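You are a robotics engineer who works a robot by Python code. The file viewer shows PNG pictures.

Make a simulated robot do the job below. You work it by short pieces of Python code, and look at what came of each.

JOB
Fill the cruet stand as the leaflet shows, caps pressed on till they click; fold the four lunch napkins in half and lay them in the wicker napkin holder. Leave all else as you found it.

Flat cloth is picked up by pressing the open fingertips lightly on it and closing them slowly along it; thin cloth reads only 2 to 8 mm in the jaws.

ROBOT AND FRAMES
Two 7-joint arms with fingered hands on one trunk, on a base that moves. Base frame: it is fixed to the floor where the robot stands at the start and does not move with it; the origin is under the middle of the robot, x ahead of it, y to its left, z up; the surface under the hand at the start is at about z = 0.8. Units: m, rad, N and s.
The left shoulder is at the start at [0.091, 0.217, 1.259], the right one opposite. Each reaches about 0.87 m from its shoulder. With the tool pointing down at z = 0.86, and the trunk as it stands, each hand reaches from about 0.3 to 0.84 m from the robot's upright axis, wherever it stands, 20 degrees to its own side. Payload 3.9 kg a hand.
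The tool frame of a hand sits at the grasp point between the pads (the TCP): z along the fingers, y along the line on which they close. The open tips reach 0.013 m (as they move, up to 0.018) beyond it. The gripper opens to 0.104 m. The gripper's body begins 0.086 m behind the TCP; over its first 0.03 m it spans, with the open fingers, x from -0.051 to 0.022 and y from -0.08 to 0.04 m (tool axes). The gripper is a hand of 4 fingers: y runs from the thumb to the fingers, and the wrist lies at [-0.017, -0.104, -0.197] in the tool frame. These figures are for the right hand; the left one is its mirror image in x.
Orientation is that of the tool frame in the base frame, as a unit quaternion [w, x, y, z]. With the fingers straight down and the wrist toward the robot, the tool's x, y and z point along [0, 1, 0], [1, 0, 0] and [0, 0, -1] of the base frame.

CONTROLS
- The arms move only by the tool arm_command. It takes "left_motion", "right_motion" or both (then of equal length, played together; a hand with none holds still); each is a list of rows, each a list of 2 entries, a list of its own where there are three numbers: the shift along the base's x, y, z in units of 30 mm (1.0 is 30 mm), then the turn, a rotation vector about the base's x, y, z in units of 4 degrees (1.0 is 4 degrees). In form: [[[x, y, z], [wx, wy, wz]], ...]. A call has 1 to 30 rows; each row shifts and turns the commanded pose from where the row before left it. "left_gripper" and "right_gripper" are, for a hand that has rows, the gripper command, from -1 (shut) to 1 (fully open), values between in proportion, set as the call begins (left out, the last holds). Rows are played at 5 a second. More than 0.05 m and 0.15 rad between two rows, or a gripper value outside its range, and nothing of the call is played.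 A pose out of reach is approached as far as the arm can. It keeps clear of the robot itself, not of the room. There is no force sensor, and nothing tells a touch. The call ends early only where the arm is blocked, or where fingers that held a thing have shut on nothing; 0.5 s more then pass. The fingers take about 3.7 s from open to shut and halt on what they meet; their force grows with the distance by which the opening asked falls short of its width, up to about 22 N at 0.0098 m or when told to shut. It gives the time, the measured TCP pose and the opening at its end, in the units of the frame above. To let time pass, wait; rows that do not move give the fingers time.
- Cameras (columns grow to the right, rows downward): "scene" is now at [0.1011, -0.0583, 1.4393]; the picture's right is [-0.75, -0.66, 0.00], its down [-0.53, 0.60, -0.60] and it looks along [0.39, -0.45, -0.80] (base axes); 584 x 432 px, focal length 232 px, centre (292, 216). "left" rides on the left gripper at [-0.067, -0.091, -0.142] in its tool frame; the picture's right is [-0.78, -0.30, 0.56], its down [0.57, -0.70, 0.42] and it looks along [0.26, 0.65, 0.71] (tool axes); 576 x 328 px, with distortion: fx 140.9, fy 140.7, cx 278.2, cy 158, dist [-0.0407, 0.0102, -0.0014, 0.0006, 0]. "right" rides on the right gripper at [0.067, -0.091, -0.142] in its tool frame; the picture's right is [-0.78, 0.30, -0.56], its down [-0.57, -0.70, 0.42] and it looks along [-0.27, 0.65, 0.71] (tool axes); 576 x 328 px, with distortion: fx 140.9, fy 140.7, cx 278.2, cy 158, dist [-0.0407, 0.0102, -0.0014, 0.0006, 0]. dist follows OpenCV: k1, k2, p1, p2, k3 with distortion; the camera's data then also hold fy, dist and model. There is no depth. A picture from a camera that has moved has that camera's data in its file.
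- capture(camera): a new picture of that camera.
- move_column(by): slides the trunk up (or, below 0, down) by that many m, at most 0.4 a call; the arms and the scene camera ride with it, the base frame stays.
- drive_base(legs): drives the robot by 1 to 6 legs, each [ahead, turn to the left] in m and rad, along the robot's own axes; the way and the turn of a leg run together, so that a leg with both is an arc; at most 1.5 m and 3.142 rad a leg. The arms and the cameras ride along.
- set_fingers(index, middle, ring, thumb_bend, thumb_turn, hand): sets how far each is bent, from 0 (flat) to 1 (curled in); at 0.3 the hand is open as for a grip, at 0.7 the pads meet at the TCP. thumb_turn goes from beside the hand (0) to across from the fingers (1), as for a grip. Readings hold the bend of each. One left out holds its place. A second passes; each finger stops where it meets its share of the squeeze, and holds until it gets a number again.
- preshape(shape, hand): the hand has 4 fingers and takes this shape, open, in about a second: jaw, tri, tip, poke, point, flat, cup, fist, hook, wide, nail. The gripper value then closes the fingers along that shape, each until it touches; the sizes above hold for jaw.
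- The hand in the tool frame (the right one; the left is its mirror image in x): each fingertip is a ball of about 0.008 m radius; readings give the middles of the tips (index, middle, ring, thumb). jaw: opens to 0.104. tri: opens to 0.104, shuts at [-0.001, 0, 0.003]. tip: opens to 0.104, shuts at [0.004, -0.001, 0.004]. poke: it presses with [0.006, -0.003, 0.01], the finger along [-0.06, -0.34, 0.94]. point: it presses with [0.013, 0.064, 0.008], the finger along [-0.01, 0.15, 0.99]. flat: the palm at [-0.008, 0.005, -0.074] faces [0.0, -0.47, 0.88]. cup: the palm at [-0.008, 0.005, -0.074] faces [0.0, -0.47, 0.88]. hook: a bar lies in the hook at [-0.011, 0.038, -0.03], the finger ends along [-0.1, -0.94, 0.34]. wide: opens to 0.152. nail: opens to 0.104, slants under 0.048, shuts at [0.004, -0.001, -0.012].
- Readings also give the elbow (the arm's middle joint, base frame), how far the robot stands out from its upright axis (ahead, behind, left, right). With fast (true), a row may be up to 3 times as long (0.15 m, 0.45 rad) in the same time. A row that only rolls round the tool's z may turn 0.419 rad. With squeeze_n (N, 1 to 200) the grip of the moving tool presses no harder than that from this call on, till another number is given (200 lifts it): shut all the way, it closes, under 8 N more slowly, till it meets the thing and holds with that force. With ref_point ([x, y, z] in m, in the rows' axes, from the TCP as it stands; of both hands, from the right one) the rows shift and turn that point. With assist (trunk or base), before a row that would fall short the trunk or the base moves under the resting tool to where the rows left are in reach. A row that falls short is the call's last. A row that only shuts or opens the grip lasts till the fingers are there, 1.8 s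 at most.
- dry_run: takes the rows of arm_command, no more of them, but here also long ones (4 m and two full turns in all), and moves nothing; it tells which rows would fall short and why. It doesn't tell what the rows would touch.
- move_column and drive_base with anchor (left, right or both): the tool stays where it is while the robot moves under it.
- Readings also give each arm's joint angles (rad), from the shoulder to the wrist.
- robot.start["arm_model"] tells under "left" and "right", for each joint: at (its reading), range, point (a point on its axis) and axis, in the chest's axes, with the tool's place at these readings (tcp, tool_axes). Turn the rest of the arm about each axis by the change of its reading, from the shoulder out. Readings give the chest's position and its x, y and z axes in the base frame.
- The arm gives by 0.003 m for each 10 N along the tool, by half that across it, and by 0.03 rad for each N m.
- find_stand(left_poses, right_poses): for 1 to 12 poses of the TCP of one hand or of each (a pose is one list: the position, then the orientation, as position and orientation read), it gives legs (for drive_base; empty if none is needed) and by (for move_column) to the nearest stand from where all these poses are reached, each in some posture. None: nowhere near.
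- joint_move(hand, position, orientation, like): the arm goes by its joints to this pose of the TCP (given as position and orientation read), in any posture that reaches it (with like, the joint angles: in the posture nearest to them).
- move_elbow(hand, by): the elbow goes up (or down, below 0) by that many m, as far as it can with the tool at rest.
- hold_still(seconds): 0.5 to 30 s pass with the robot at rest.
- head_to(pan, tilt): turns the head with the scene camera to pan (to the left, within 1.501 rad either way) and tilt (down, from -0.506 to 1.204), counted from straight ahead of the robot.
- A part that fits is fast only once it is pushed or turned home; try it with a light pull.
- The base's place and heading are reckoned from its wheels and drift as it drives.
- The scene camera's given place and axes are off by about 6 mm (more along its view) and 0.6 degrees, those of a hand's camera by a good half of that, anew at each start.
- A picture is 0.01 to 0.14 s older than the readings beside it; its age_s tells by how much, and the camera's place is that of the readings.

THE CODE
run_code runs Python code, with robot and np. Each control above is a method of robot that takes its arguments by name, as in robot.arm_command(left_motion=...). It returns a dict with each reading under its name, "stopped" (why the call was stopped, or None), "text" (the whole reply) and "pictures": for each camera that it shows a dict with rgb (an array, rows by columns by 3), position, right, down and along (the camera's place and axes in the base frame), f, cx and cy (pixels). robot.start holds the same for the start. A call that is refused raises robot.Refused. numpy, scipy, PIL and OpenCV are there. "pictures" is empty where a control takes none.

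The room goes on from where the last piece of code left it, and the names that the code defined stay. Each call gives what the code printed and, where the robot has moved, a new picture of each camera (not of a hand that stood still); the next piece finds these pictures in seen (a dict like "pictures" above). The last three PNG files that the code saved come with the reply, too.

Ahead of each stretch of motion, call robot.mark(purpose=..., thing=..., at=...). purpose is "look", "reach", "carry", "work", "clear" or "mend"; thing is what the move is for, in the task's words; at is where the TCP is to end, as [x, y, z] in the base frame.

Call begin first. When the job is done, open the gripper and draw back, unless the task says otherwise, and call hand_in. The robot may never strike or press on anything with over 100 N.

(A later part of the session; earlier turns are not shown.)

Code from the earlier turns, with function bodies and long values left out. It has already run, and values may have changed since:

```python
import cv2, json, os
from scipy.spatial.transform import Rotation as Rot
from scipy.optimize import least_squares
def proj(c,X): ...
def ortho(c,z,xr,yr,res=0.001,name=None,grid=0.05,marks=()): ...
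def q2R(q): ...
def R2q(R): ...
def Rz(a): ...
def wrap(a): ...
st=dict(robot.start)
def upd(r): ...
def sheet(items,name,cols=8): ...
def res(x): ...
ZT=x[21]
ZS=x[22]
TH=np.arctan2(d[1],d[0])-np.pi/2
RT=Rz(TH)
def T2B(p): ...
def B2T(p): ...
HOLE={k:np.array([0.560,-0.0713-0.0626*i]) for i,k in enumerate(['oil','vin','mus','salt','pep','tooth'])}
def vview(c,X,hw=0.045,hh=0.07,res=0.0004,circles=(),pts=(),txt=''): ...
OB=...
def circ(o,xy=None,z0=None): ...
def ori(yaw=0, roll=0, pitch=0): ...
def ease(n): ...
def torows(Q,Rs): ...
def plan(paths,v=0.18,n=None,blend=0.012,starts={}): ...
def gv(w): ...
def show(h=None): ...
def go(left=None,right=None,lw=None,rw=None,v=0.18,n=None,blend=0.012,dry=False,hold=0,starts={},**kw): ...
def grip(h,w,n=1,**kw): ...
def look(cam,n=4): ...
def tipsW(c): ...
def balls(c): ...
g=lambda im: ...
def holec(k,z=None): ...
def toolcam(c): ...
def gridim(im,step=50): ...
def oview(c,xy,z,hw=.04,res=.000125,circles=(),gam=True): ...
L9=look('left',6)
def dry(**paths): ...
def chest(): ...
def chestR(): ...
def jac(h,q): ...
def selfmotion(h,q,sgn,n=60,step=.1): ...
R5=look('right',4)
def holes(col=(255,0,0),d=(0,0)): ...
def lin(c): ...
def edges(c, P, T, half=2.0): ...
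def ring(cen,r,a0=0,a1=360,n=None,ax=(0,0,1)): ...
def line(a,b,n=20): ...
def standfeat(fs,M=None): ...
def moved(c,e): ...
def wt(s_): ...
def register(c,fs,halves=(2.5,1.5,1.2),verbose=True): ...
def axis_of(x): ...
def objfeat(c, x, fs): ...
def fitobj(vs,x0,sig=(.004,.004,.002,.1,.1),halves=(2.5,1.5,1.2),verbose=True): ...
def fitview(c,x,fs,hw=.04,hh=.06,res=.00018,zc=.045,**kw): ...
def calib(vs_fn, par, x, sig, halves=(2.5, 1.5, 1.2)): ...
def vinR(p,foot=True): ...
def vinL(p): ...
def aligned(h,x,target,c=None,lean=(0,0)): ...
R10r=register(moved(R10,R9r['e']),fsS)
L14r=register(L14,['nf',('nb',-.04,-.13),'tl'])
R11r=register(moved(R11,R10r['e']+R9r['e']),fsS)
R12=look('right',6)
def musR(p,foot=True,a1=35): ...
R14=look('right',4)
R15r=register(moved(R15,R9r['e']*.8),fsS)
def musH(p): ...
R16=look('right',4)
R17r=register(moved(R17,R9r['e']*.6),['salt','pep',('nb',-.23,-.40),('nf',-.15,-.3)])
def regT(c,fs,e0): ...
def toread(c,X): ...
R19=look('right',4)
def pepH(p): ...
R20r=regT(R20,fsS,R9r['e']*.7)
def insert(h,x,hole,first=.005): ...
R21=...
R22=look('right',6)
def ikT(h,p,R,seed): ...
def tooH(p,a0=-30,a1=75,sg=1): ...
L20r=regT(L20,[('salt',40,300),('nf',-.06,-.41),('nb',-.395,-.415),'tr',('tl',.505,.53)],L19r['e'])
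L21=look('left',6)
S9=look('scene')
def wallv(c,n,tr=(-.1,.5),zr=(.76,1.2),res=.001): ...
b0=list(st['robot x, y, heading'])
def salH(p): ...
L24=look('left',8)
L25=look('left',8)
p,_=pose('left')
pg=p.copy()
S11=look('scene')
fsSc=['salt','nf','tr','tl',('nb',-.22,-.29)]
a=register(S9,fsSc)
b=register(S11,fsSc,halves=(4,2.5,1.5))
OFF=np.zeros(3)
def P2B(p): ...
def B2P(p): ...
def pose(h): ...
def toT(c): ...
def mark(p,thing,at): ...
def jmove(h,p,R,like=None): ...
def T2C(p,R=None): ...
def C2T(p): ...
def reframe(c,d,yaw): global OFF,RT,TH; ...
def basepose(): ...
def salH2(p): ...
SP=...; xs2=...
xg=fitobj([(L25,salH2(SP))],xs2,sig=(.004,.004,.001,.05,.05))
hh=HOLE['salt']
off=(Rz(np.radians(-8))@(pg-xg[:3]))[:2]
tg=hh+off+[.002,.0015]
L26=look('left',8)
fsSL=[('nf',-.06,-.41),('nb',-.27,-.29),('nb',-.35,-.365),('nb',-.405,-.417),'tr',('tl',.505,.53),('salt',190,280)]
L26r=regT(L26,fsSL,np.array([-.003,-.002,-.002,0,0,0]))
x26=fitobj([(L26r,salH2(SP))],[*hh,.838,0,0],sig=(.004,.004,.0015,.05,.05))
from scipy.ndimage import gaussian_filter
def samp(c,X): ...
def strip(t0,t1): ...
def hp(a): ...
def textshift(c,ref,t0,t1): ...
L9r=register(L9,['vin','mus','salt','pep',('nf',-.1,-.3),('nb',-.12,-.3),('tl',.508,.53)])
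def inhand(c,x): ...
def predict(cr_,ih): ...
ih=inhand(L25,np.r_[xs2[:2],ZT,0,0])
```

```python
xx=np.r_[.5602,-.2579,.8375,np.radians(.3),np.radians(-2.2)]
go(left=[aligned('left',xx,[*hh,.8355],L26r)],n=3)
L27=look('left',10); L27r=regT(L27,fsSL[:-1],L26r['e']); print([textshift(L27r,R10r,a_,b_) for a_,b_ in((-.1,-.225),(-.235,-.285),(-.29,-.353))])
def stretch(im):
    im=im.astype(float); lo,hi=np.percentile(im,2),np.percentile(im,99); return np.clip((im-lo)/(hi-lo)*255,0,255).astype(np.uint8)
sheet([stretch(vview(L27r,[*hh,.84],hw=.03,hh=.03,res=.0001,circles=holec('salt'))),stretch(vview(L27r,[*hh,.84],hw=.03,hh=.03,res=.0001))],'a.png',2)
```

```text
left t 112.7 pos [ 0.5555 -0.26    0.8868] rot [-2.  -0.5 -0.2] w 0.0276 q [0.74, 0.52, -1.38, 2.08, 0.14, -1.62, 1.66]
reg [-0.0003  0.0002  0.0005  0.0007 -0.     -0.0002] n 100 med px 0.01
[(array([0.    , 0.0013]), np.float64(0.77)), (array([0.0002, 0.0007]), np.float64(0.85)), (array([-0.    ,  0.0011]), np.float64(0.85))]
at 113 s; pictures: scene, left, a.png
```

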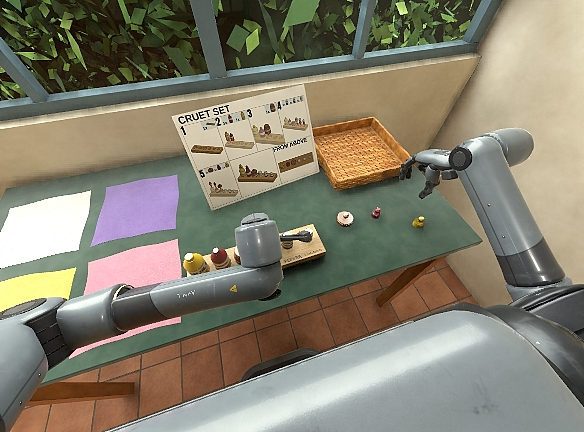

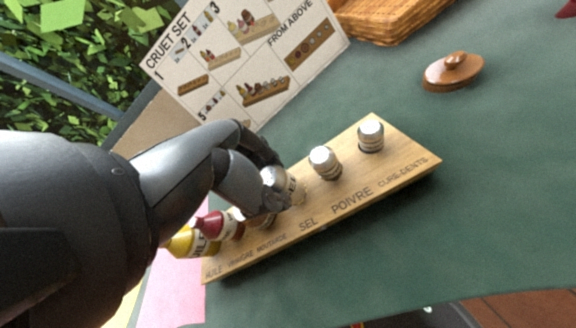

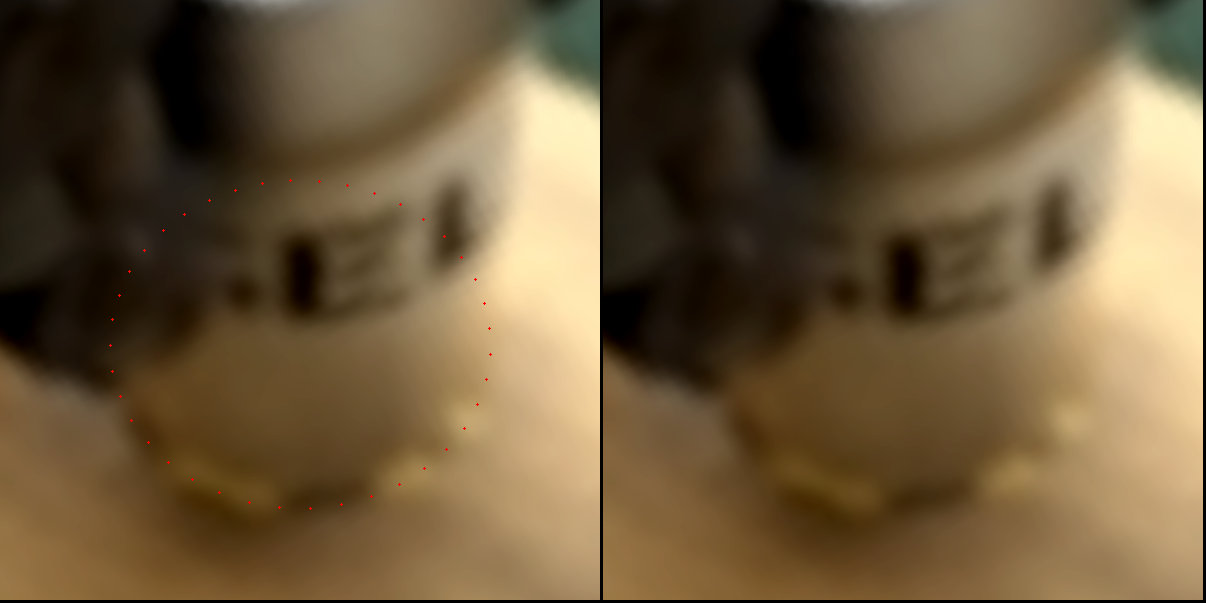

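```python
ok=insert('left',np.r_[hh,.8355,0,0],hh)
L28=look('left',6)
sheet([g(vview(toolcam(c),[0,0,-.018],hw=.04,hh=.05,res=.0002)) for c in(L27,L28)],'a.png',2)
```

```text
left t 113.7 pos [ 0.5557 -0.2592  0.8799] rot [-2.1 -0.6 -0.1] w 0.0276 q [0.73, 0.52, -1.39, 2.06, 0.13, -1.61, 1.66]
short by 0.0008
left t 114.5 pos [ 0.5561 -0.2591  0.8636] rot [-2.  -0.5 -0.1] w 0.0268 q [0.72, 0.52, -1.41, 2.02, 0.11, -1.58, 1.67]
short by -0.0002
at 114 s; pictures: scene, left, a.png
```

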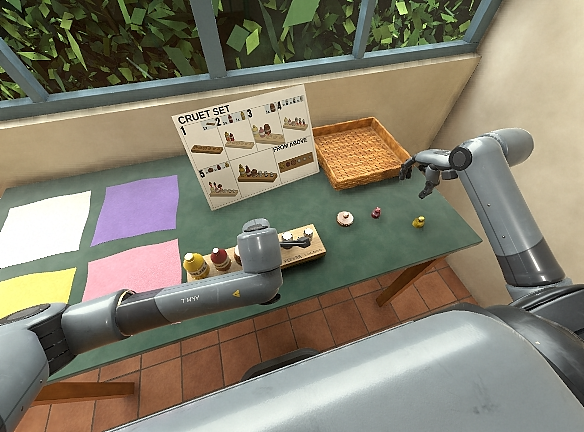

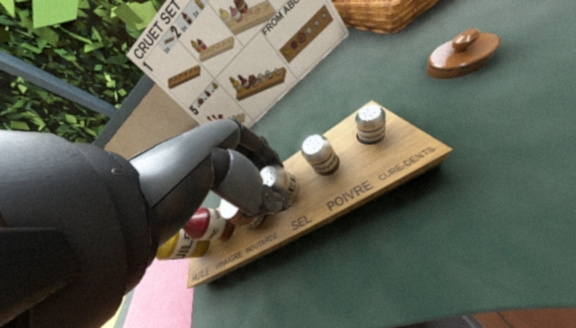

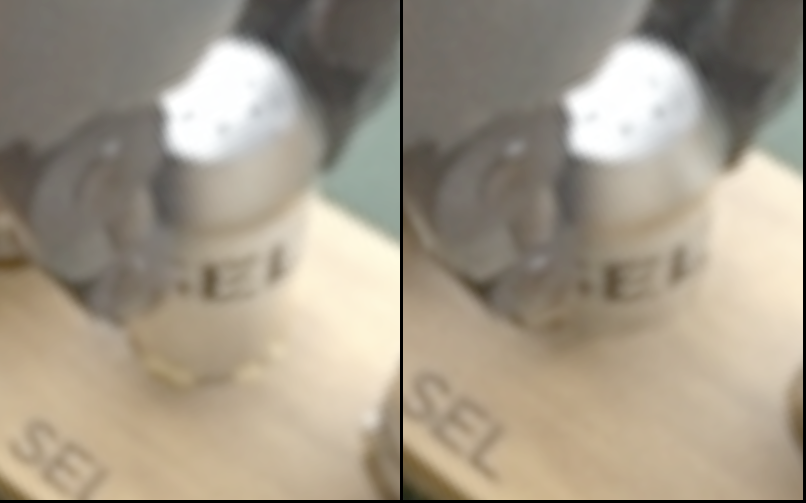

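```python
p,R=pose('left')
mark('clear','salt shaker',[.63,.14,.94])
go(left=[(p+[0,0,-.001],R)],n=2)
grip('left',0.062)
go(left=[([p[0],p[1],.965],ori()),([.58,-.05,.985],ori(-15,0,-5)),([.63,.14,.94],ori(-40,0,-15))],v=0.25,blend=.018)
L29=look('left',8)
its=[]
for o_,cs in(('vcap',(R14,R12,L21,R19)),('ocap',(R12,R22,R21,R5)),('lid',(L21,L28,R19,R21))):
    for c in cs: its.append(g(vview(c,[*OB[o_],ZT+.016],hw=.034,hh=.032,res=.0002,circles=circ(o_))))
sheet(its,'a.png',4)
```

```text
left t 115.1 pos [ 0.556  -0.2591  0.8633] rot [-2.  -0.5 -0.1] w 0.0268 q [0.71, 0.52, -1.41, 2.02, 0.1, -1.57, 1.67]
left t 116.5 w 0.0616 [[-0.0101, 0.0391, 0.0042], [0.011, 0.038, 0.0039], [0.0299, -0.0065, -0.0544], [-0.0002, -0.0406, 0.0032]]
left t 119.8 pos [0.6307 0.1397 0.9401] rot [ -5.7 -14.5 -39.8] w 0.0624 q [-0.28, 1.03, 0.17, 2.07, 1.48, -0.87, -0.52]
at 120 s; pictures: scene, left, a.png
```

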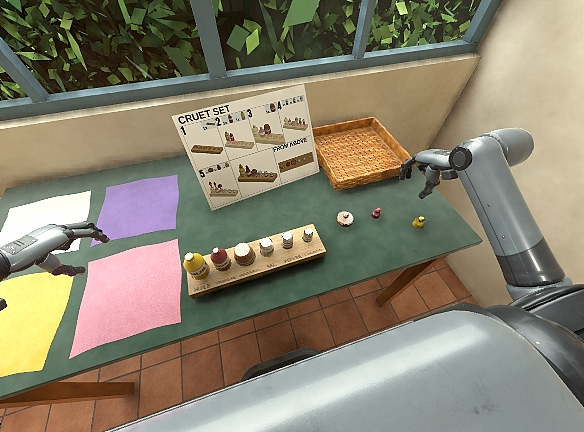

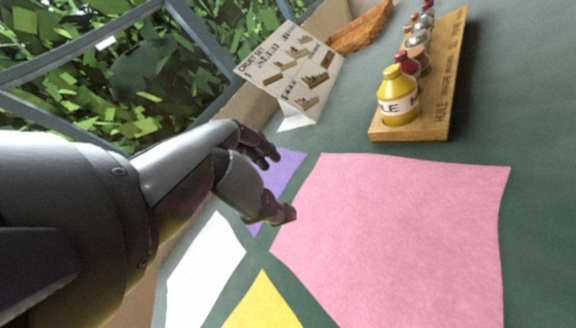

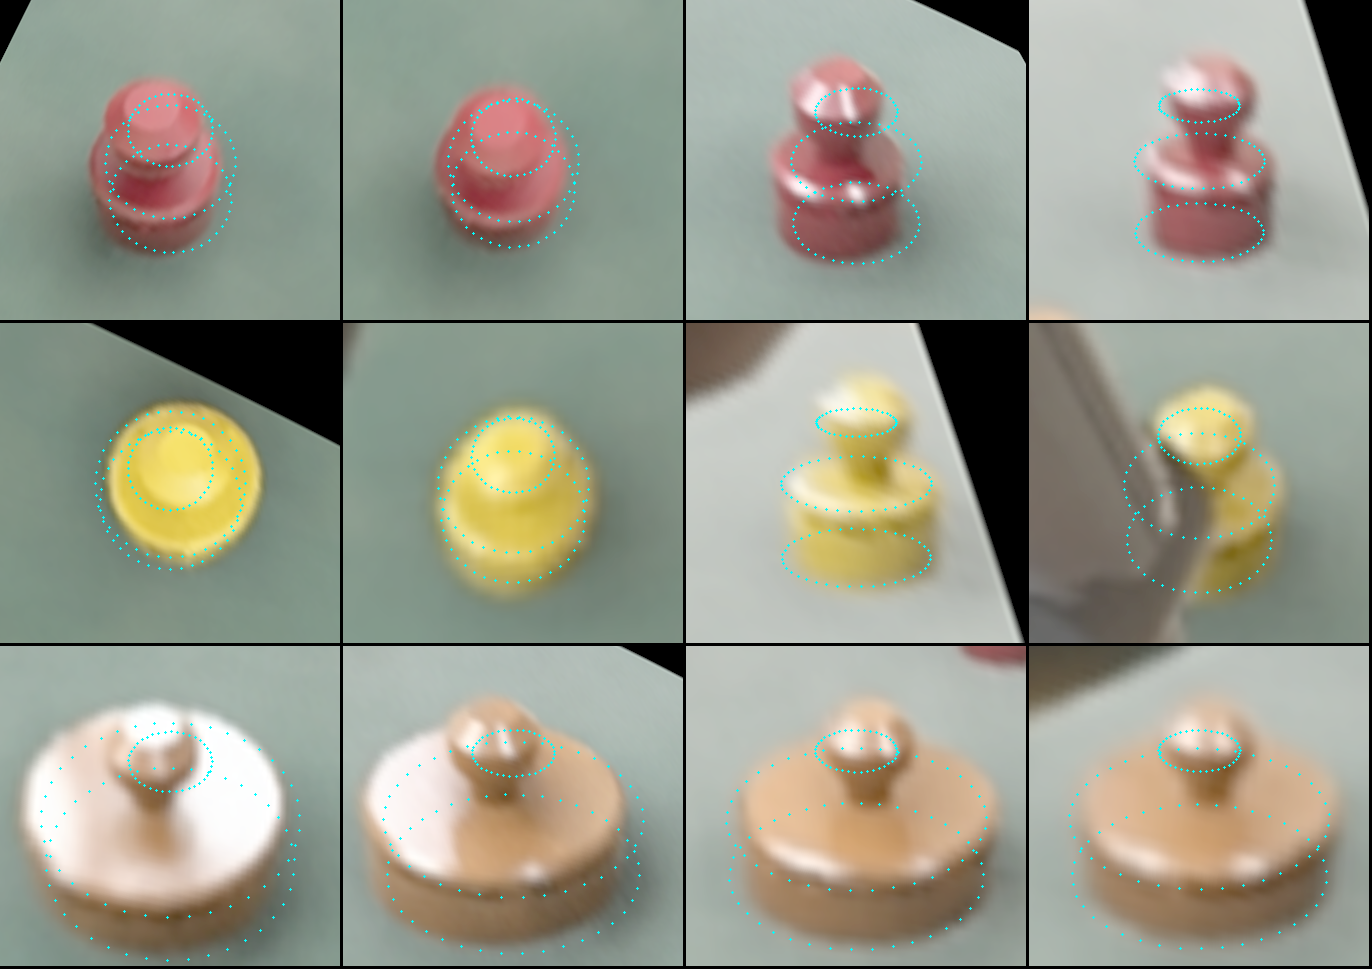

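```python
o=np.array([.599,-.536])
mark('reach','mustard lid',[*o,.815])
go(right=[([o[0]-.007,o[1],.92],ori()),[o[0]-.007,o[1],.865]],rw=0.076,v=0.2)
R27=look('right',6)
CP=dict(lid=dict(r=.0245,rp=.0258,hp=.012,hk=.0305,rk=.009),vcap=dict(r=.012,rp=.013,hp=.012,hk=.0305,rk=.009),ocap=dict(r=.0145,rp=.0155,hp=.012,hk=.0305,rk=.009))
def capF(p,full=False):
    f=[('ring',0,p['r'],-65,65 if full else 30),('ring',p['hp']+.002,p['rp'],-150,-80)]
    return f+([('ring',p['hp']+.002,p['rp'],80,150)] if full else [])
xl,CP['lid']=calib(lambda p:[(R27,capF(p,True))],CP['lid'],[*o,ZT,0,0],np.array([.003,.003,.0007,.0007,.001,.001,.001]))
sheet([fitview(R27,xl,capF(CP['lid'],True),zc=.015,hw=.045,hh=.045,res=.00015)],'a.png',1)
```

```text
right t 121.8 pos [ 0.5921 -0.5354  0.8645] rot [0. 0. 0.] w 0.0744 q [-0.2, 0.57, -0.1, 2.14, 0.37, -1.19, 0.3]
[ 0.6076 -0.5414] {'r': 0.0294, 'rp': 0.0273, 'hp': -0.0026, 'hk': 0.0305, 'rk': 0.009}
at 122 s; pictures: scene, right, a.png
```

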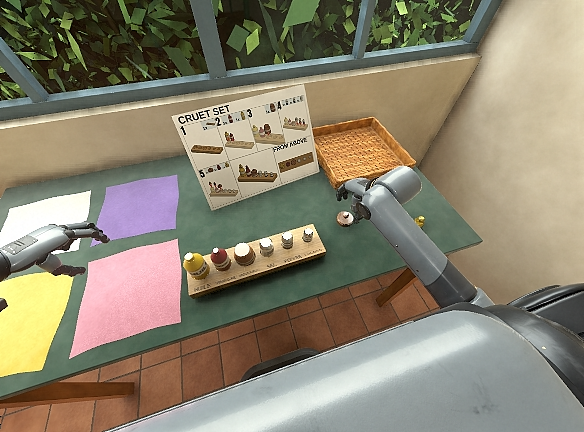

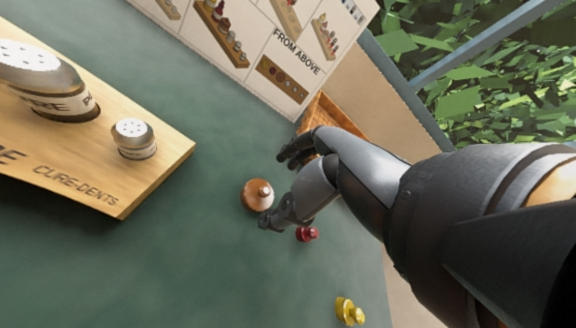

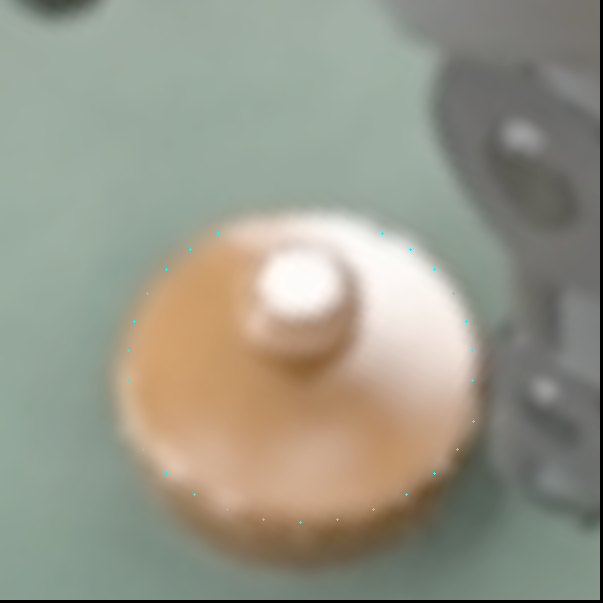

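```python
CP['lid']=dict(r=.0245,rp=.0258,hp=.012,hk=.0305,rk=.009)
def capF(p,full=False):
    f=[('ring',p['hp']+.002,p['rp'],-175,-70)]
    return f+([('ring',p['hp']+.002,p['rp'],70,175)] if full else [])
xl=fitobj([(R27,capF(CP['lid'],True))],[.601,-.537,ZT,0,0],sig=(.004,.004,1e-4,1e-3,1e-3))
def capAll(p): return [('ring',0,p['r'],-90,90),('ring',p['hp'],p['rp'],-90,90),('ring',p['hp']+.002,p['rp'],90,270),('ring',p['hk'],p['rk'],0,350)]
sheet([fitview(R27,xl,capAll(CP['lid']),zc=.015,hw=.04,hh=.04,res=.00015)],'a.png',1)
```

```text
fit [ 0.5999 -0.5361  0.8008] lean deg [-0.  0.] med 0.18 sd [0.0003 0.0002 0.0001 0.001  0.001 ]
at 122 s; pictures: a.png
```

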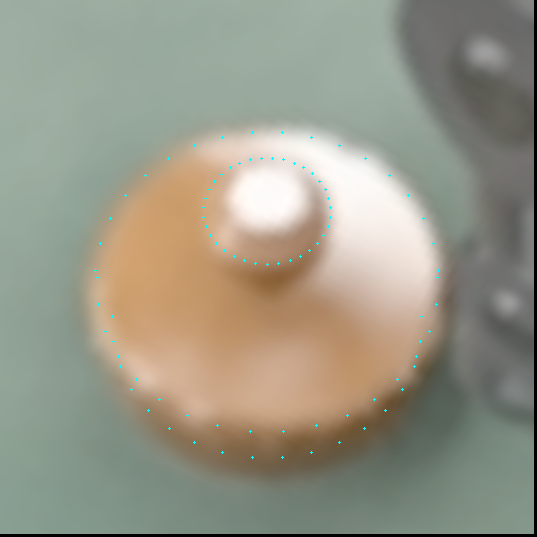

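```python
tg=np.array([.599-.007,-.5358])
go(right=[([*tg,.84],ori()),[*tg,.8145]],v=0.09)
R28=look('right',6)
grip('right',0,squeeze_n=16); R29=look('right',6); show('right')
sheet([fitview(c,xl,capAll(CP['lid']),zc=.015,hw=.045,hh=.045,res=.00015) for c in(R28,R29)],'a.png',2)
```

```text
right t 122.9 pos [ 0.5919 -0.5369  0.8148] rot [0. 0. 0.] w 0.0744 q [-0.22, 0.53, -0.15, 2.02, 0.32, -1.06, 0.27]
right t 125.0 w 0.0424 [[0.0096, 0.0291, 0.0034], [-0.0107, 0.026, 0.002], [-0.0302, -0.0075, -0.0593], [0.0005, -0.0306, 0.0031]]
right t 125.0 pos [ 0.5917 -0.537   0.815 ] rot [0. 0. 0.] w 0.0424 q [-0.22, 0.53, -0.15, 2.02, 0.32, -1.06, 0.27]
at 125 s; pictures: scene, right, a.png
```

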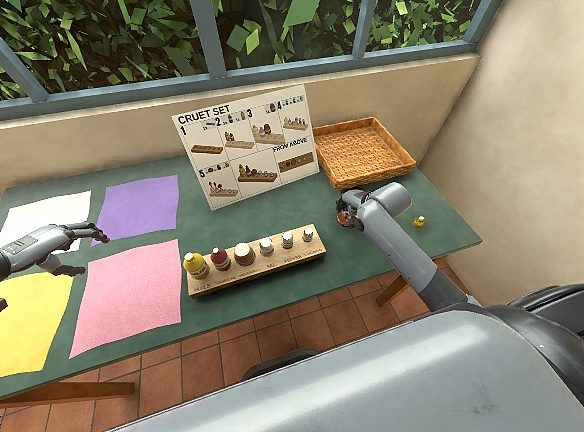

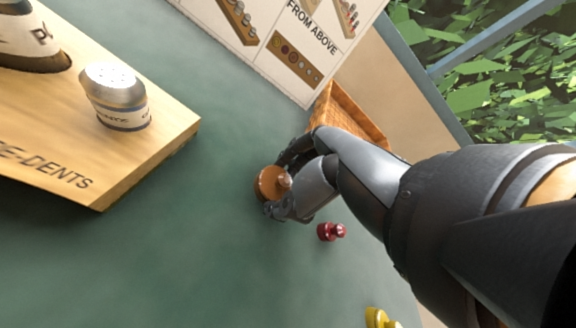

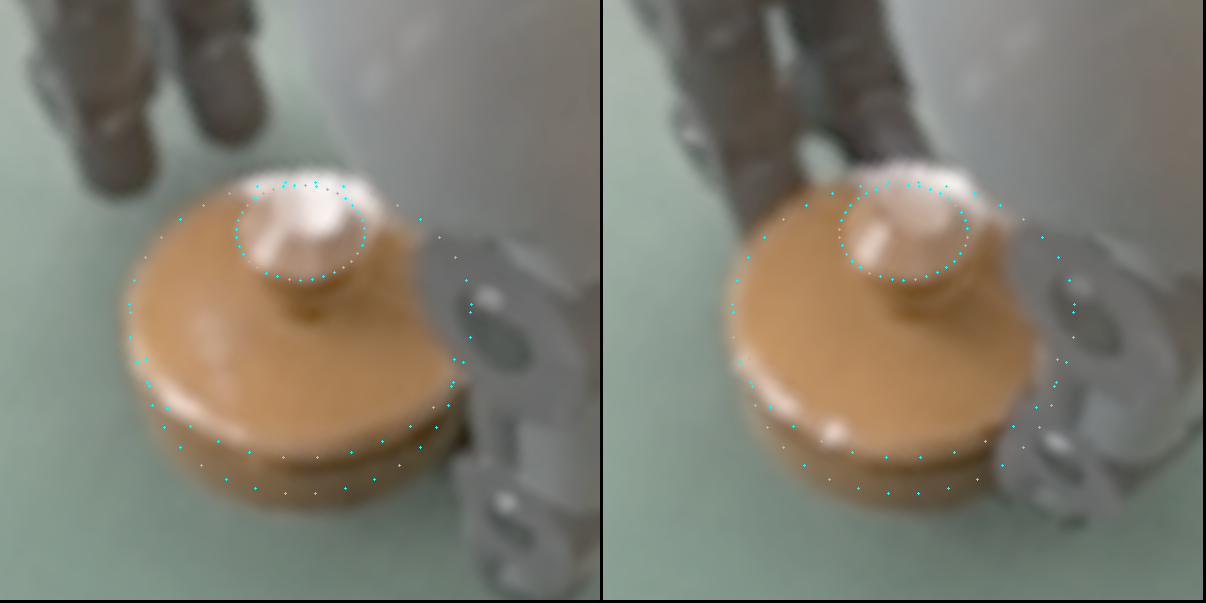

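```python
R21r=regT(R21,['salt',('nf',-.1,-.41),('nb',-.225,-.27),'tr'],R20r['e'])
R19r=regT(R19,['salt','pep','tooth',('nb',-.23,-.40),('nf',-.2,-.3),'tr'],R17r['e'])
R16r=regT(R16,['pep','tooth',('nf',-.045,-.41),('tl',.508,.55),'tr'],R15r['e'])
L29r=regT(L29,[('nf',-.045,-.41),'tl',('nb',-.04,-.06)],np.zeros(6))
def fitring(vs,X,r,halves=(2,1.3,1.0)):
    y=np.r_[X,r]; y0=y.copy()
    F=lambda c,y,arcs:objfeat(c,np.r_[y[:3],0,0],[('ring',0,y[3],*a) for a in arcs])
    for hf in halves:
        ob=[edges(c,*F(c,y,arcs),hf) for c,arcs in vs]
        so=least_squares(lambda y:np.concatenate([wt(s_)*((proj(c,F(c,y,arcs)[0])-u)*nr).sum(1)/.25 for (c,arcs),(u,nr,s_) in zip(vs,ob)]+[(y-y0)/[.003,.003,.003,.002]]),y,loss='cauchy',x_scale=1e-3); y=so.x
    print(y.round(4),np.median(abs(so.fun)*.25).round(2)); return y
FAR=[(100,260)]
NK={}
vm=[(R17r,FAR),(R19r,FAR),(R20r,FAR),(R21r,FAR),(L29r,[(-100,-170),(100,170)])]
NK['mus']=fitring(vm[:4],[*HOLE['mus'],.880],.0205)
vv=[(R15r,FAR),(R16r,FAR),(R20r,FAR),(R21r,FAR),(L29r,FAR)]
NK['vin']=fitring(vv,[*HOLE['vin'],.912],.0085)
vo=[(R10r,FAR),(R11r,FAR),(R15r,FAR),(R16r,FAR),(L14r,FAR),(L29r,FAR)]
NK['oil']=fitring(vo,[*HOLE['oil'],.923],.0105)
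its=[]
for k,vs in(('mus',vm),('vin',vv),('oil',vo[1:])):
    for c,_ in vs: its.append(g(vview(c,NK[k][:3]-[0,0,.005],hw=.027,hh=.027,res=.0002,circles=[tuple(NK[k]),(*NK[k][:2],NK[k][2]-.01,NK[k][3],(255,0,0))])))
sheet(its,'a.png',5)
```

```text
reg [-0.0001  0.0008 -0.0016 -0.0026 -0.0007  0.0001] n 84 med px 0.1
reg [ 0.0022 -0.0001 -0.0007  0.0027  0.0048 -0.0007] n 149 med px 0.18
reg [ 0.0013  0.0005  0.0009 -0.0004  0.0037  0.0001] n 112 med px 0.1
reg [ 0.0014  0.0029 -0.0013  0.002   0.0226  0.0026] n 29 med px 0.06
[ 0.56   -0.1958  0.8798  0.02  ] 0.19
[ 0.5601 -0.134   0.9139  0.0069] 0.14
[ 0.5585 -0.0723  0.9237  0.0094] 0.11
at 125 s; pictures: a.png
```

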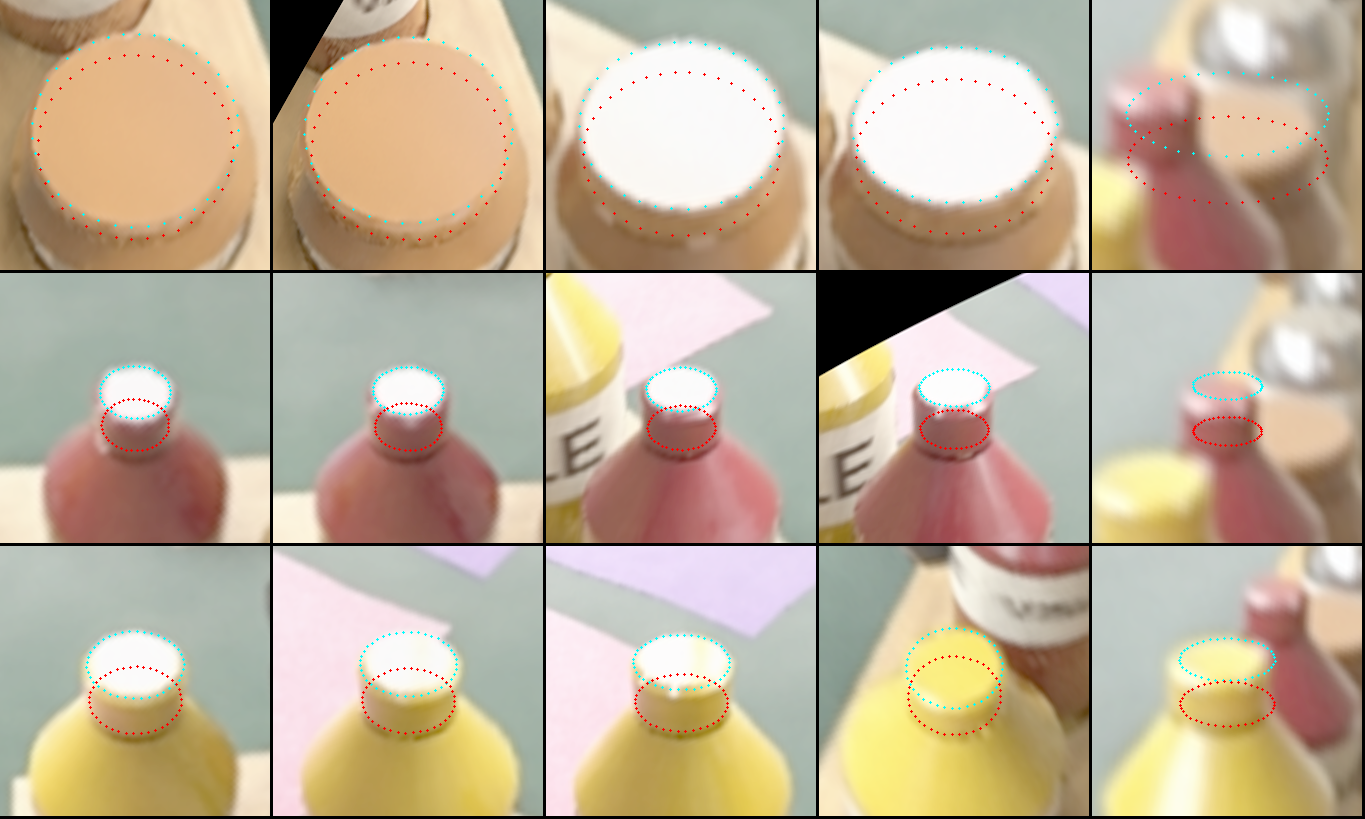

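```python
CP['lid']=dict(r=.026,rp=.027,hp=.012,hf=.015,hk=.0305,rk=.009)
def capH(p,full=False,knob=True):
    f=[('ring',0,p['r'],-70,50 if full else 22),('ring',p['hf'],p['rp'],-135,-80)]
    return f+([('ring',p['hf'],p['rp'],80,225)] if full==2 else [])
xl,CP['lid']=calib(lambda p:[(R27,capH(p,2)),(R28,capH(p,1)+[('ring',p['hf'],p['rp'],160,225)])],CP['lid'],[.5995,-.5365,ZT,0,0],np.array([.003,.003,.0007,.0007,.001,.0005,.001,.001]),halves=(1.5,1.2))
xg=fitobj([(R29,capH(CP['lid']))],xl,sig=(.003,.003,.0005,.02,.02),halves=(1.5,1.2))
p,_=pose('right'); pg=p.copy(); tg=NK['mus'][:2]+(p[:2]-xg[:2])+[.0005,-.0037]
mark('carry','mustard lid',[*tg,.886])
go(right=[([*p[:2],.90],ori()),[.57,-.47,.93],[tg[0],tg[1]-.01,.925],[*tg,.899]],v=0.2,blend=0.01)
print(st['right_fingertips'])
R30=look('right',6); L30=look('left',10)
fsC=[('nf',-.045,-.41),('tl',.508,.55),('nb',-.158,-.172),'tr',('nb',-.40,-.417)]
R30r=regT(R30,fsC,R15r['e']); print(R30r['e'].round(4),[textshift(R30r,R10r,a_,b_) for a_,b_ in((-.05,-.16),(-.1,-.225),(-.235,-.285))])
x30=fitobj([(R30r,capH(CP['lid']))],predict(R30r,inhand(R29,xg)),sig=(.003,.003,.0005,.02,.02),halves=(1.5,1.2)); print(predict(R30r,inhand(R29,xg)).round(4),NK['mus'])
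sheet([g(vview(toolcam(c),[0.008,0,0],hw=.04,hh=.04,res=.00018)) for c in(R29,R30)]+[g(vview(L30,[*NK['mus'][:2],.895],hw=.04,hh=.04,res=.00018))],'a.png',3)
sheet([fitview(R30r,x30,capH(CP['lid']),zc=.005,hw=.045,hh=.045,res=.00015,circles=[(*NK['mus'][:3],.0215,(255,0,0))]),g(vview(R30r,[*NK['vin'][:2],.9],hw=.045,hh=.045,res=.00015,circles=[tuple(NK['vin'])]))],'b.png',2)
```

```text
[ 0.5977 -0.5351] {'r': 0.0253, 'rp': 0.0247, 'hp': 0.012, 'hf': 0.019, 'hk': 0.0305, 'rk': 0.009}
fit [ 0.5985 -0.5346  0.8009] lean deg [0.1 0.5] med 0.15 sd [0.0005 0.0003 0.0005 0.0187 0.0236]
right t 128.6 pos [ 0.5538 -0.2009  0.8987] rot [ 0.1 -0.1 -0.1] w 0.0412 q [0.16, 0.23, -0.96, 2.09, -0.27, -1.61, 0.95]
[[0.0096, 0.0291, 0.0034], [-0.0103, 0.0261, 0.004], [-0.031, -0.0046, -0.064], [0.0005, -0.0306, 0.0031]]
reg [0.0012 0.0004 0.0009 0.0011 0.0054 0.0019] n 75 med px 0.01
[ 0.0004  0.0048  0.     -0.0019  0.0049  0.0029] [(array([0.    , 0.0001]), np.float64(0.96)), (array([ 0., -0.]), np.float64(0.93)), (array([ 0.0001, -0.0006]), np.float64(0.84))]
fit [ 0.5598 -0.1938  0.8843] lean deg [0.1 0.5] med 0.06 sd [0.0005 0.0004 0.0005 0.0212 0.0199]
[ 0.5605 -0.1936  0.8843  0.0056  0.0088] [ 0.56000273 -0.1958147   0.87976293  0.02001463]
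at 129 s; pictures: scene, right, a.png, b.png
```

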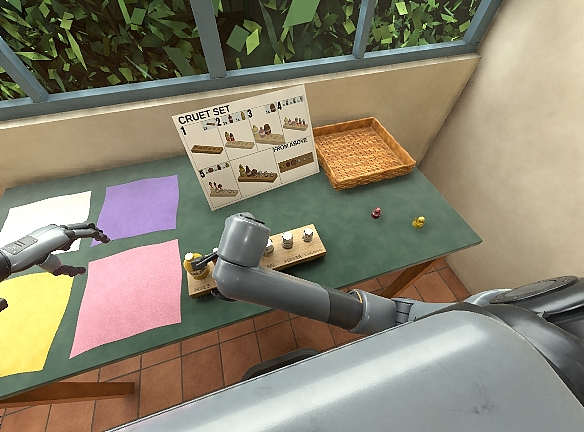

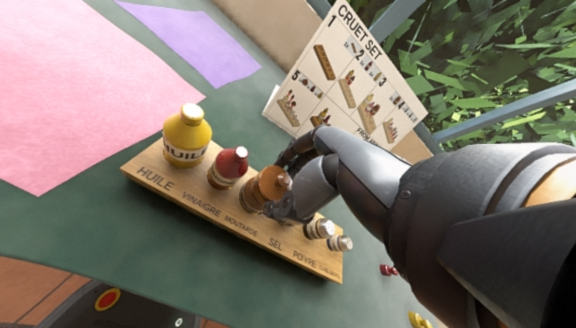

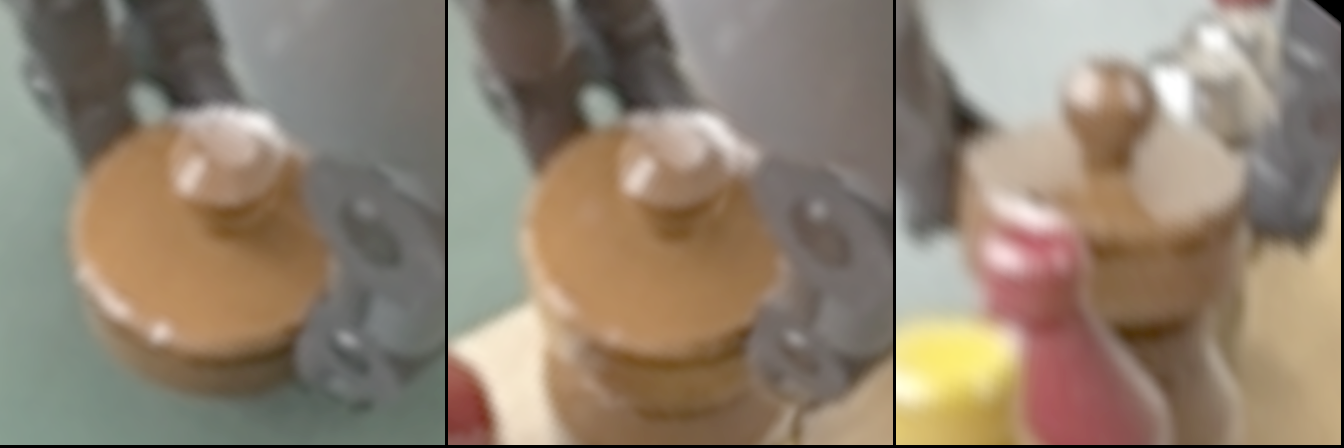

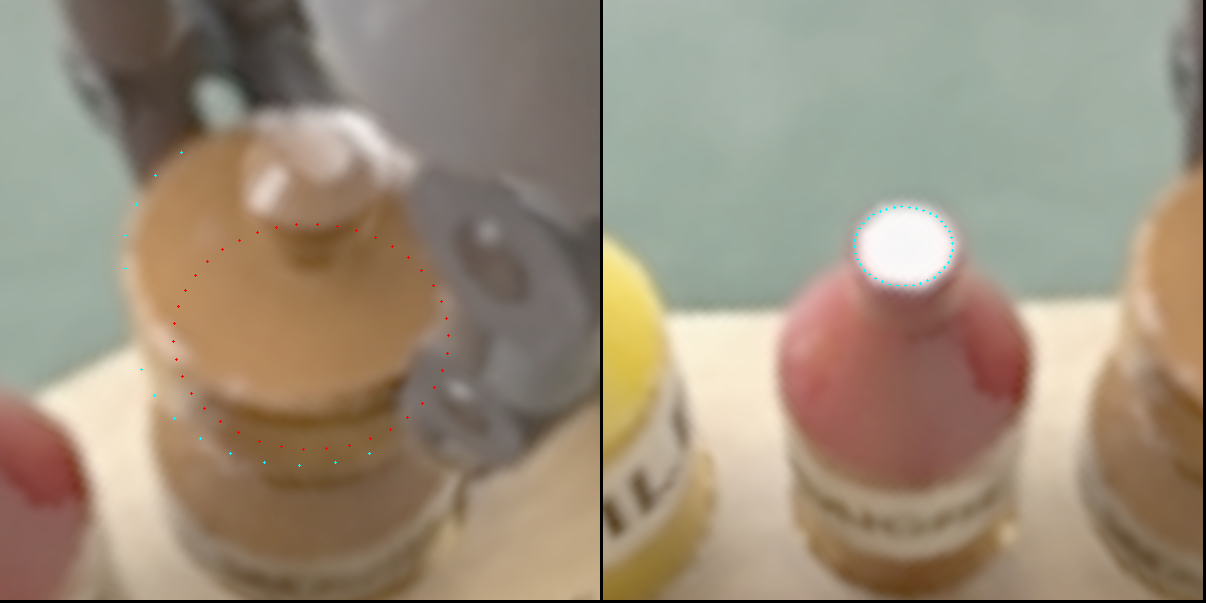

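```python
def register2(c,fs,objs,e0=None,halves=(3,1.5,1.2)):
    e=np.zeros(6) if e0 is None else np.array(e0,float)
    P,T=standfeat(fs)
    for x_,f_ in objs:
        a_,b_=objfeat(c,x_,f_); P=np.vstack([P,a_]);T=np.vstack([T,b_])
    for hf in halves:
        u,nr,s_=edges(moved(c,e),P,T,hf); w=wt(s_)
        e=least_squares(lambda e:np.r_[w*((proj(moved(c,e),P)-u)*nr).sum(1)/.25,e[:3]/.004,e[3:]/.006],e,loss='cauchy',x_scale=1e-3).x
    d=moved(c,e); d['e']=e; rs=((proj(d,P)-u)*nr).sum(1)[w>.5]; print('reg',e.round(4),len(rs),np.median(abs(rs)).round(2)); return d
VINX=np.r_[NK['vin'][:2],.8142,0,0]; OILX=np.r_[NK['oil'][:2],.8142,0,0]
objsL=[(np.r_[NK['oil'][:3],0,0],[('ring',0,.0098,100,260)]),(OILX,[('sil',.03,.0245,.07,.0245,1),('sil',.03,.0245,.07,.0245,-1)]),(np.r_[NK['vin'][:3],0,0],[('ring',0,.0072,100,260),('sil',-.01,.008,-.002,.008,1),('sil',-.01,.008,-.002,.008,-1)])]
L29r=register2(L29,[('nf',-.045,-.41),'tl'],objsL)
L30r=register2(L30,[('nf',-.045,-.41),'tl'],objsL[:2],L29r['e'])
MX=np.r_[NK['mus'][:2],.8142,0,0]
cm=[(*NK['mus'][:3],.0205,(255,0,0)),(*NK['mus'][:2],.87,.0205,(255,0,0)),(*NK['mus'][:2],.857,.0265,(255,0,0)),tuple(NK['vin']),tuple(NK['oil'])]
cl=[(*x30[:3],.0253),(*x30[:2],x30[2]+.014,.026),(*x30[:2],x30[2]+.0305,.009)]
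sheet([g(vview(L29r,[*NK['mus'][:2],.89],hw=.045,hh=.045,res=.00015,circles=cm)),g(vview(L30r,[*NK['mus'][:2],.89],hw=.045,hh=.045,res=.00015,circles=cm[:3]+cl))],'a.png',2)
```

```text
reg [-0.0013  0.0081 -0.005  -0.0157  0.0074 -0.0033] 81 0.2
reg [-0.0005  0.0042 -0.0012  0.0014  0.0131 -0.0023] 54 0.17
at 129 s; pictures: a.png
```

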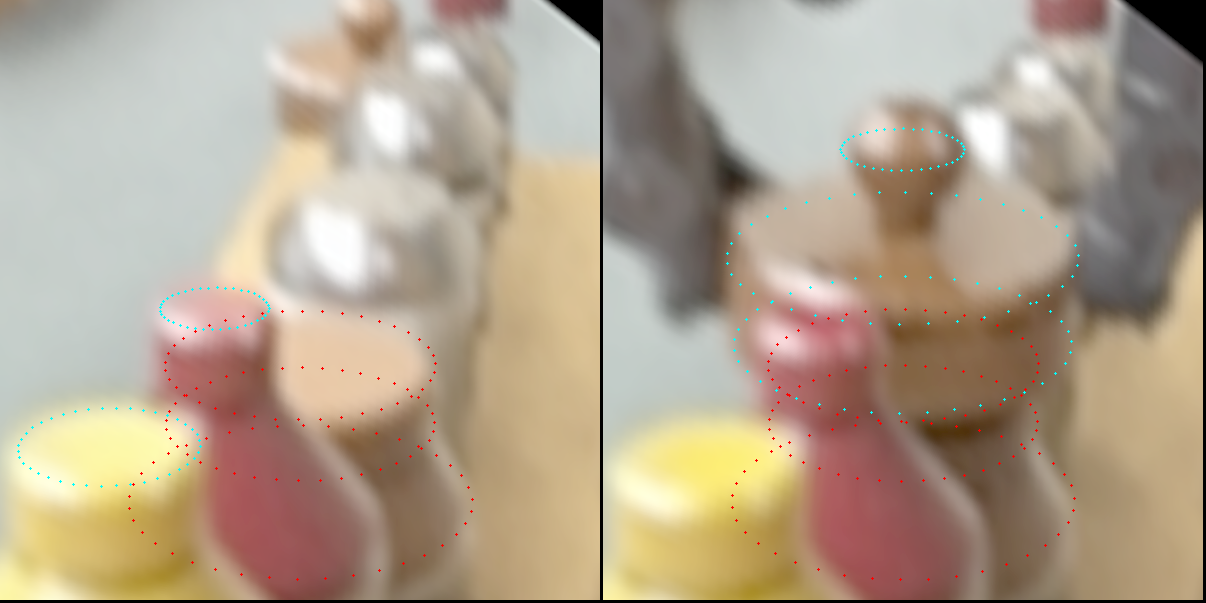

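```python
def rel(h,d,n=3,w=None,hold=0,**kw):
    u=np.diff(ease(n)) if n>1 else [1.]
    rows=[[(T2B(np.array(d)*k)/.03).tolist(),[0,0,0]] for k in u]+[[[0,0,0],[0,0,0]]]*hold
    a={h+'_motion':rows}
    if w is not None: a[h+'_gripper']=gv(w)
    r=upd(robot.arm_command(**a,**kw)); return pose(h)[0]
p0,_=pose('right')
mark('work','mustard lid',[*p0[:2],.883])
go(right=[(p0+[0,-.0021,-.002],ori()),p0+[0,-.0021,-.010]],v=.035,blend=0,rw=0,squeeze_n=22)
cz=p0[2]-.010; print('cmd',cz,'held up',round(pose('right')[0][2]-cz,4),st['right_fingertips'])
R31=look('right',4); L31=moved(look('left',6),L29r['e'])
def capviews(Rs,Ls,k,z):
    sheet([g(vview(toolcam(c),[0.008,0,0],hw=.04,hh=.04,res=.0002)) for c in Rs]+[g(vview(c,[*NK[k][:2],z],hw=.04,hh=.04,res=.0002)) for c in Ls],'a.png',len(Rs))
capviews([R30,R31],[moved(L30,L29r['e']),L31],'mus',.885)
```

```text
right t 129.5 pos [ 0.554  -0.2039  0.89  ] rot [ 0.1 -0.1 -0.1] w 0.0384 q [0.15, 0.25, -0.96, 2.08, -0.28, -1.58, 0.96]
cmd 0.8887 held up 0.0013 [[0.0096, 0.0291, 0.0034], [-0.0105, 0.0251, 0.0042], [-0.0298, -0.0046, -0.065], [-0.0008, -0.0303, 0.003]]
at 129 s; pictures: scene, right, a.png
```

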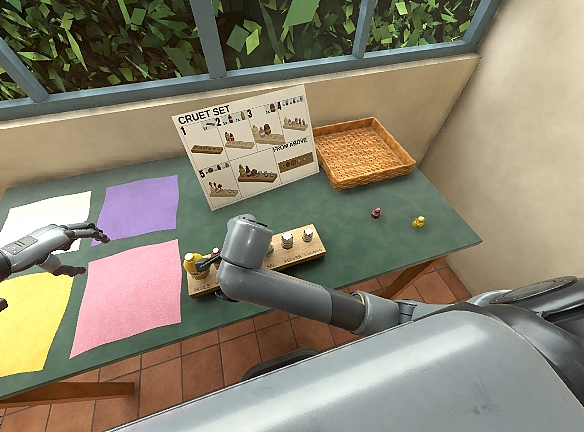

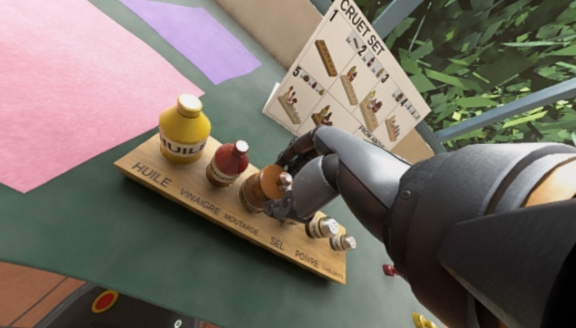

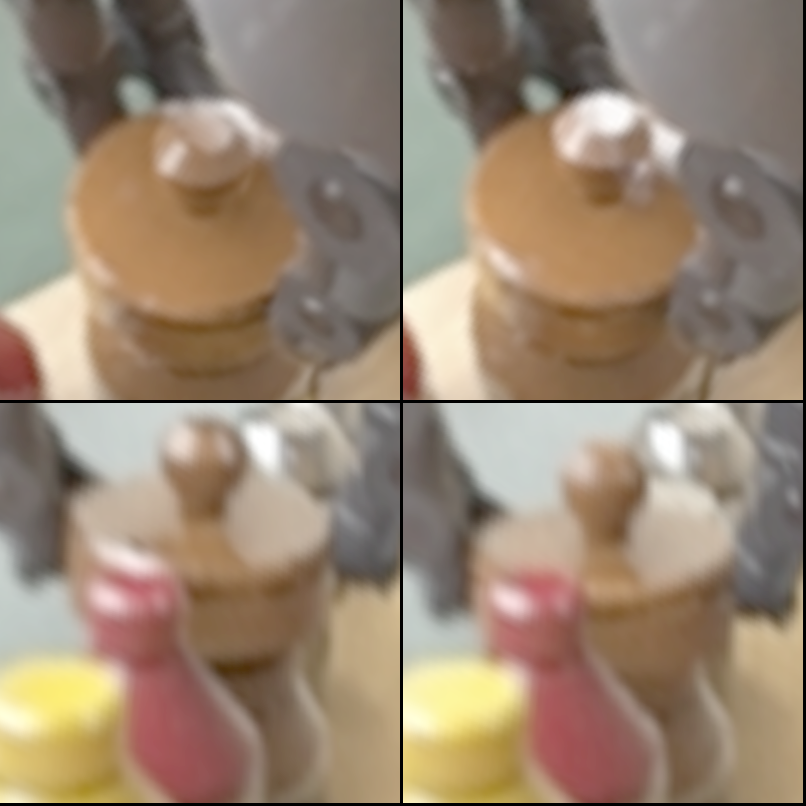

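```python
p=rel('right',[0,.0007,-.005],n=4); cz-=.005; print(p.round(4),'held up',round(p[2]-cz,4),st['right_fingertips'])
R32=look('right',4); L32=moved(look('left',6),L29r['e'])
capviews([R30,R31,R32],[moved(L30,L29r['e']),L31,L32],'mus',.885)
```

```text
[ 0.5534 -0.2026  0.884 ] held up 0.0003 [[0.0096, 0.0291, 0.0034], [-0.0105, 0.0251, 0.0042], [-0.0298, -0.0046, -0.065], [-0.0002, -0.0296, 0.0024]]
at 131 s; pictures: scene, right, a.png
```

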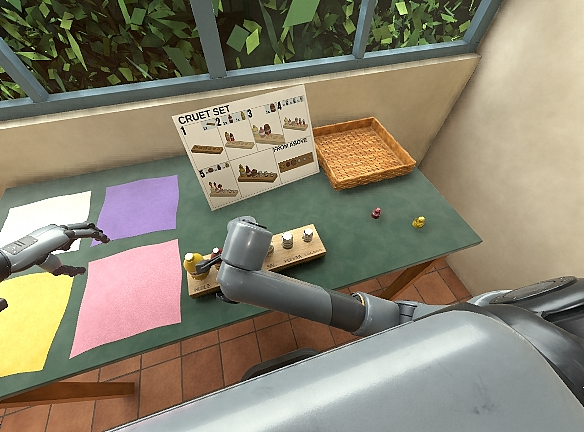

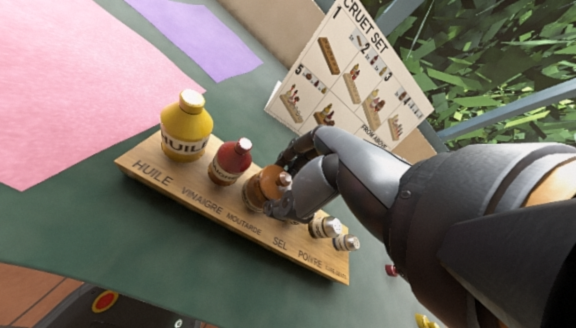

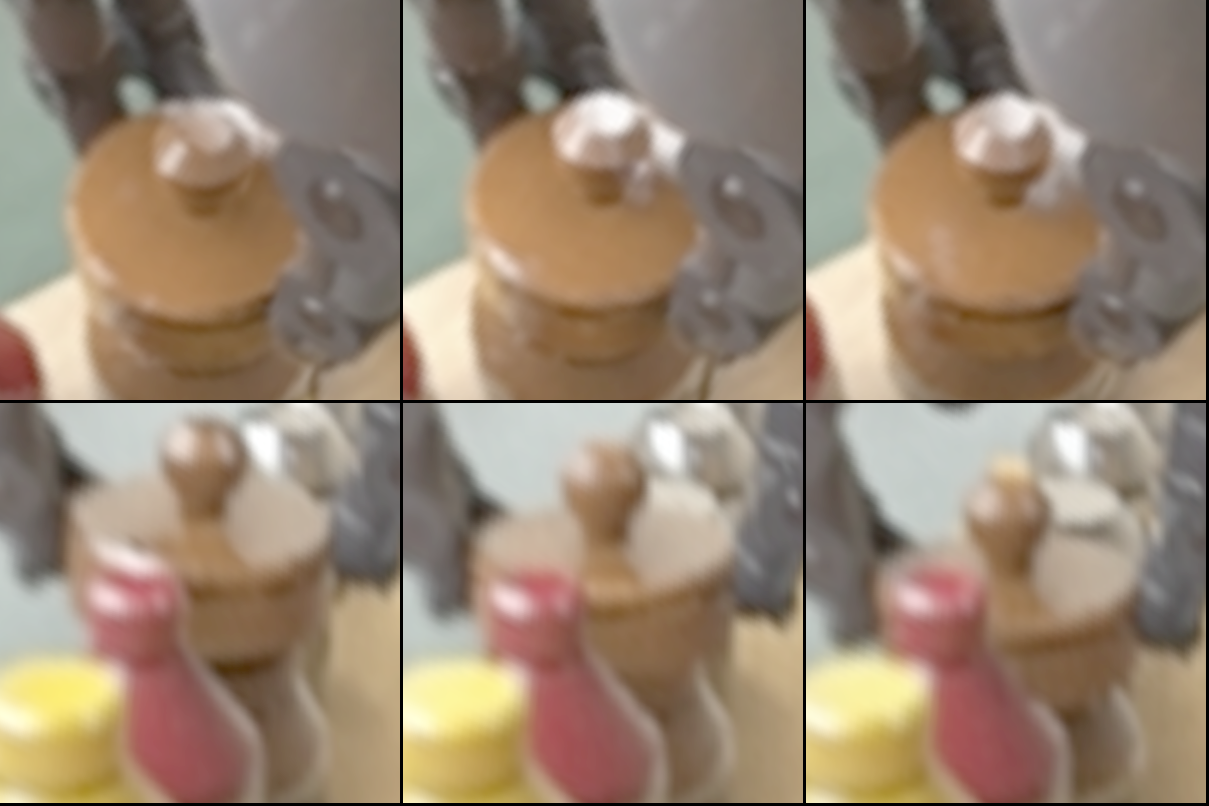

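```python
p=rel('right',[0,0,-.008],n=5,hold=1); cz-=.008; print(p.round(4),'held up',round(p[2]-cz,4),st['right_fingertips'])
R33=look('right',4); L33=moved(look('left',6),L29r['e'])
capviews([R30,R32,R33],[moved(L30,L29r['e']),L32,L33],'mus',.885)
```

```text
[ 0.5537 -0.2024  0.8789] held up 0.0032 [[0.0092, 0.0282, 0.0041], [-0.0111, 0.0239, 0.0039], [-0.0298, -0.0046, -0.065], [-0.0014, -0.0303, 0.0029]]
at 132 s; pictures: scene, right, a.png
```

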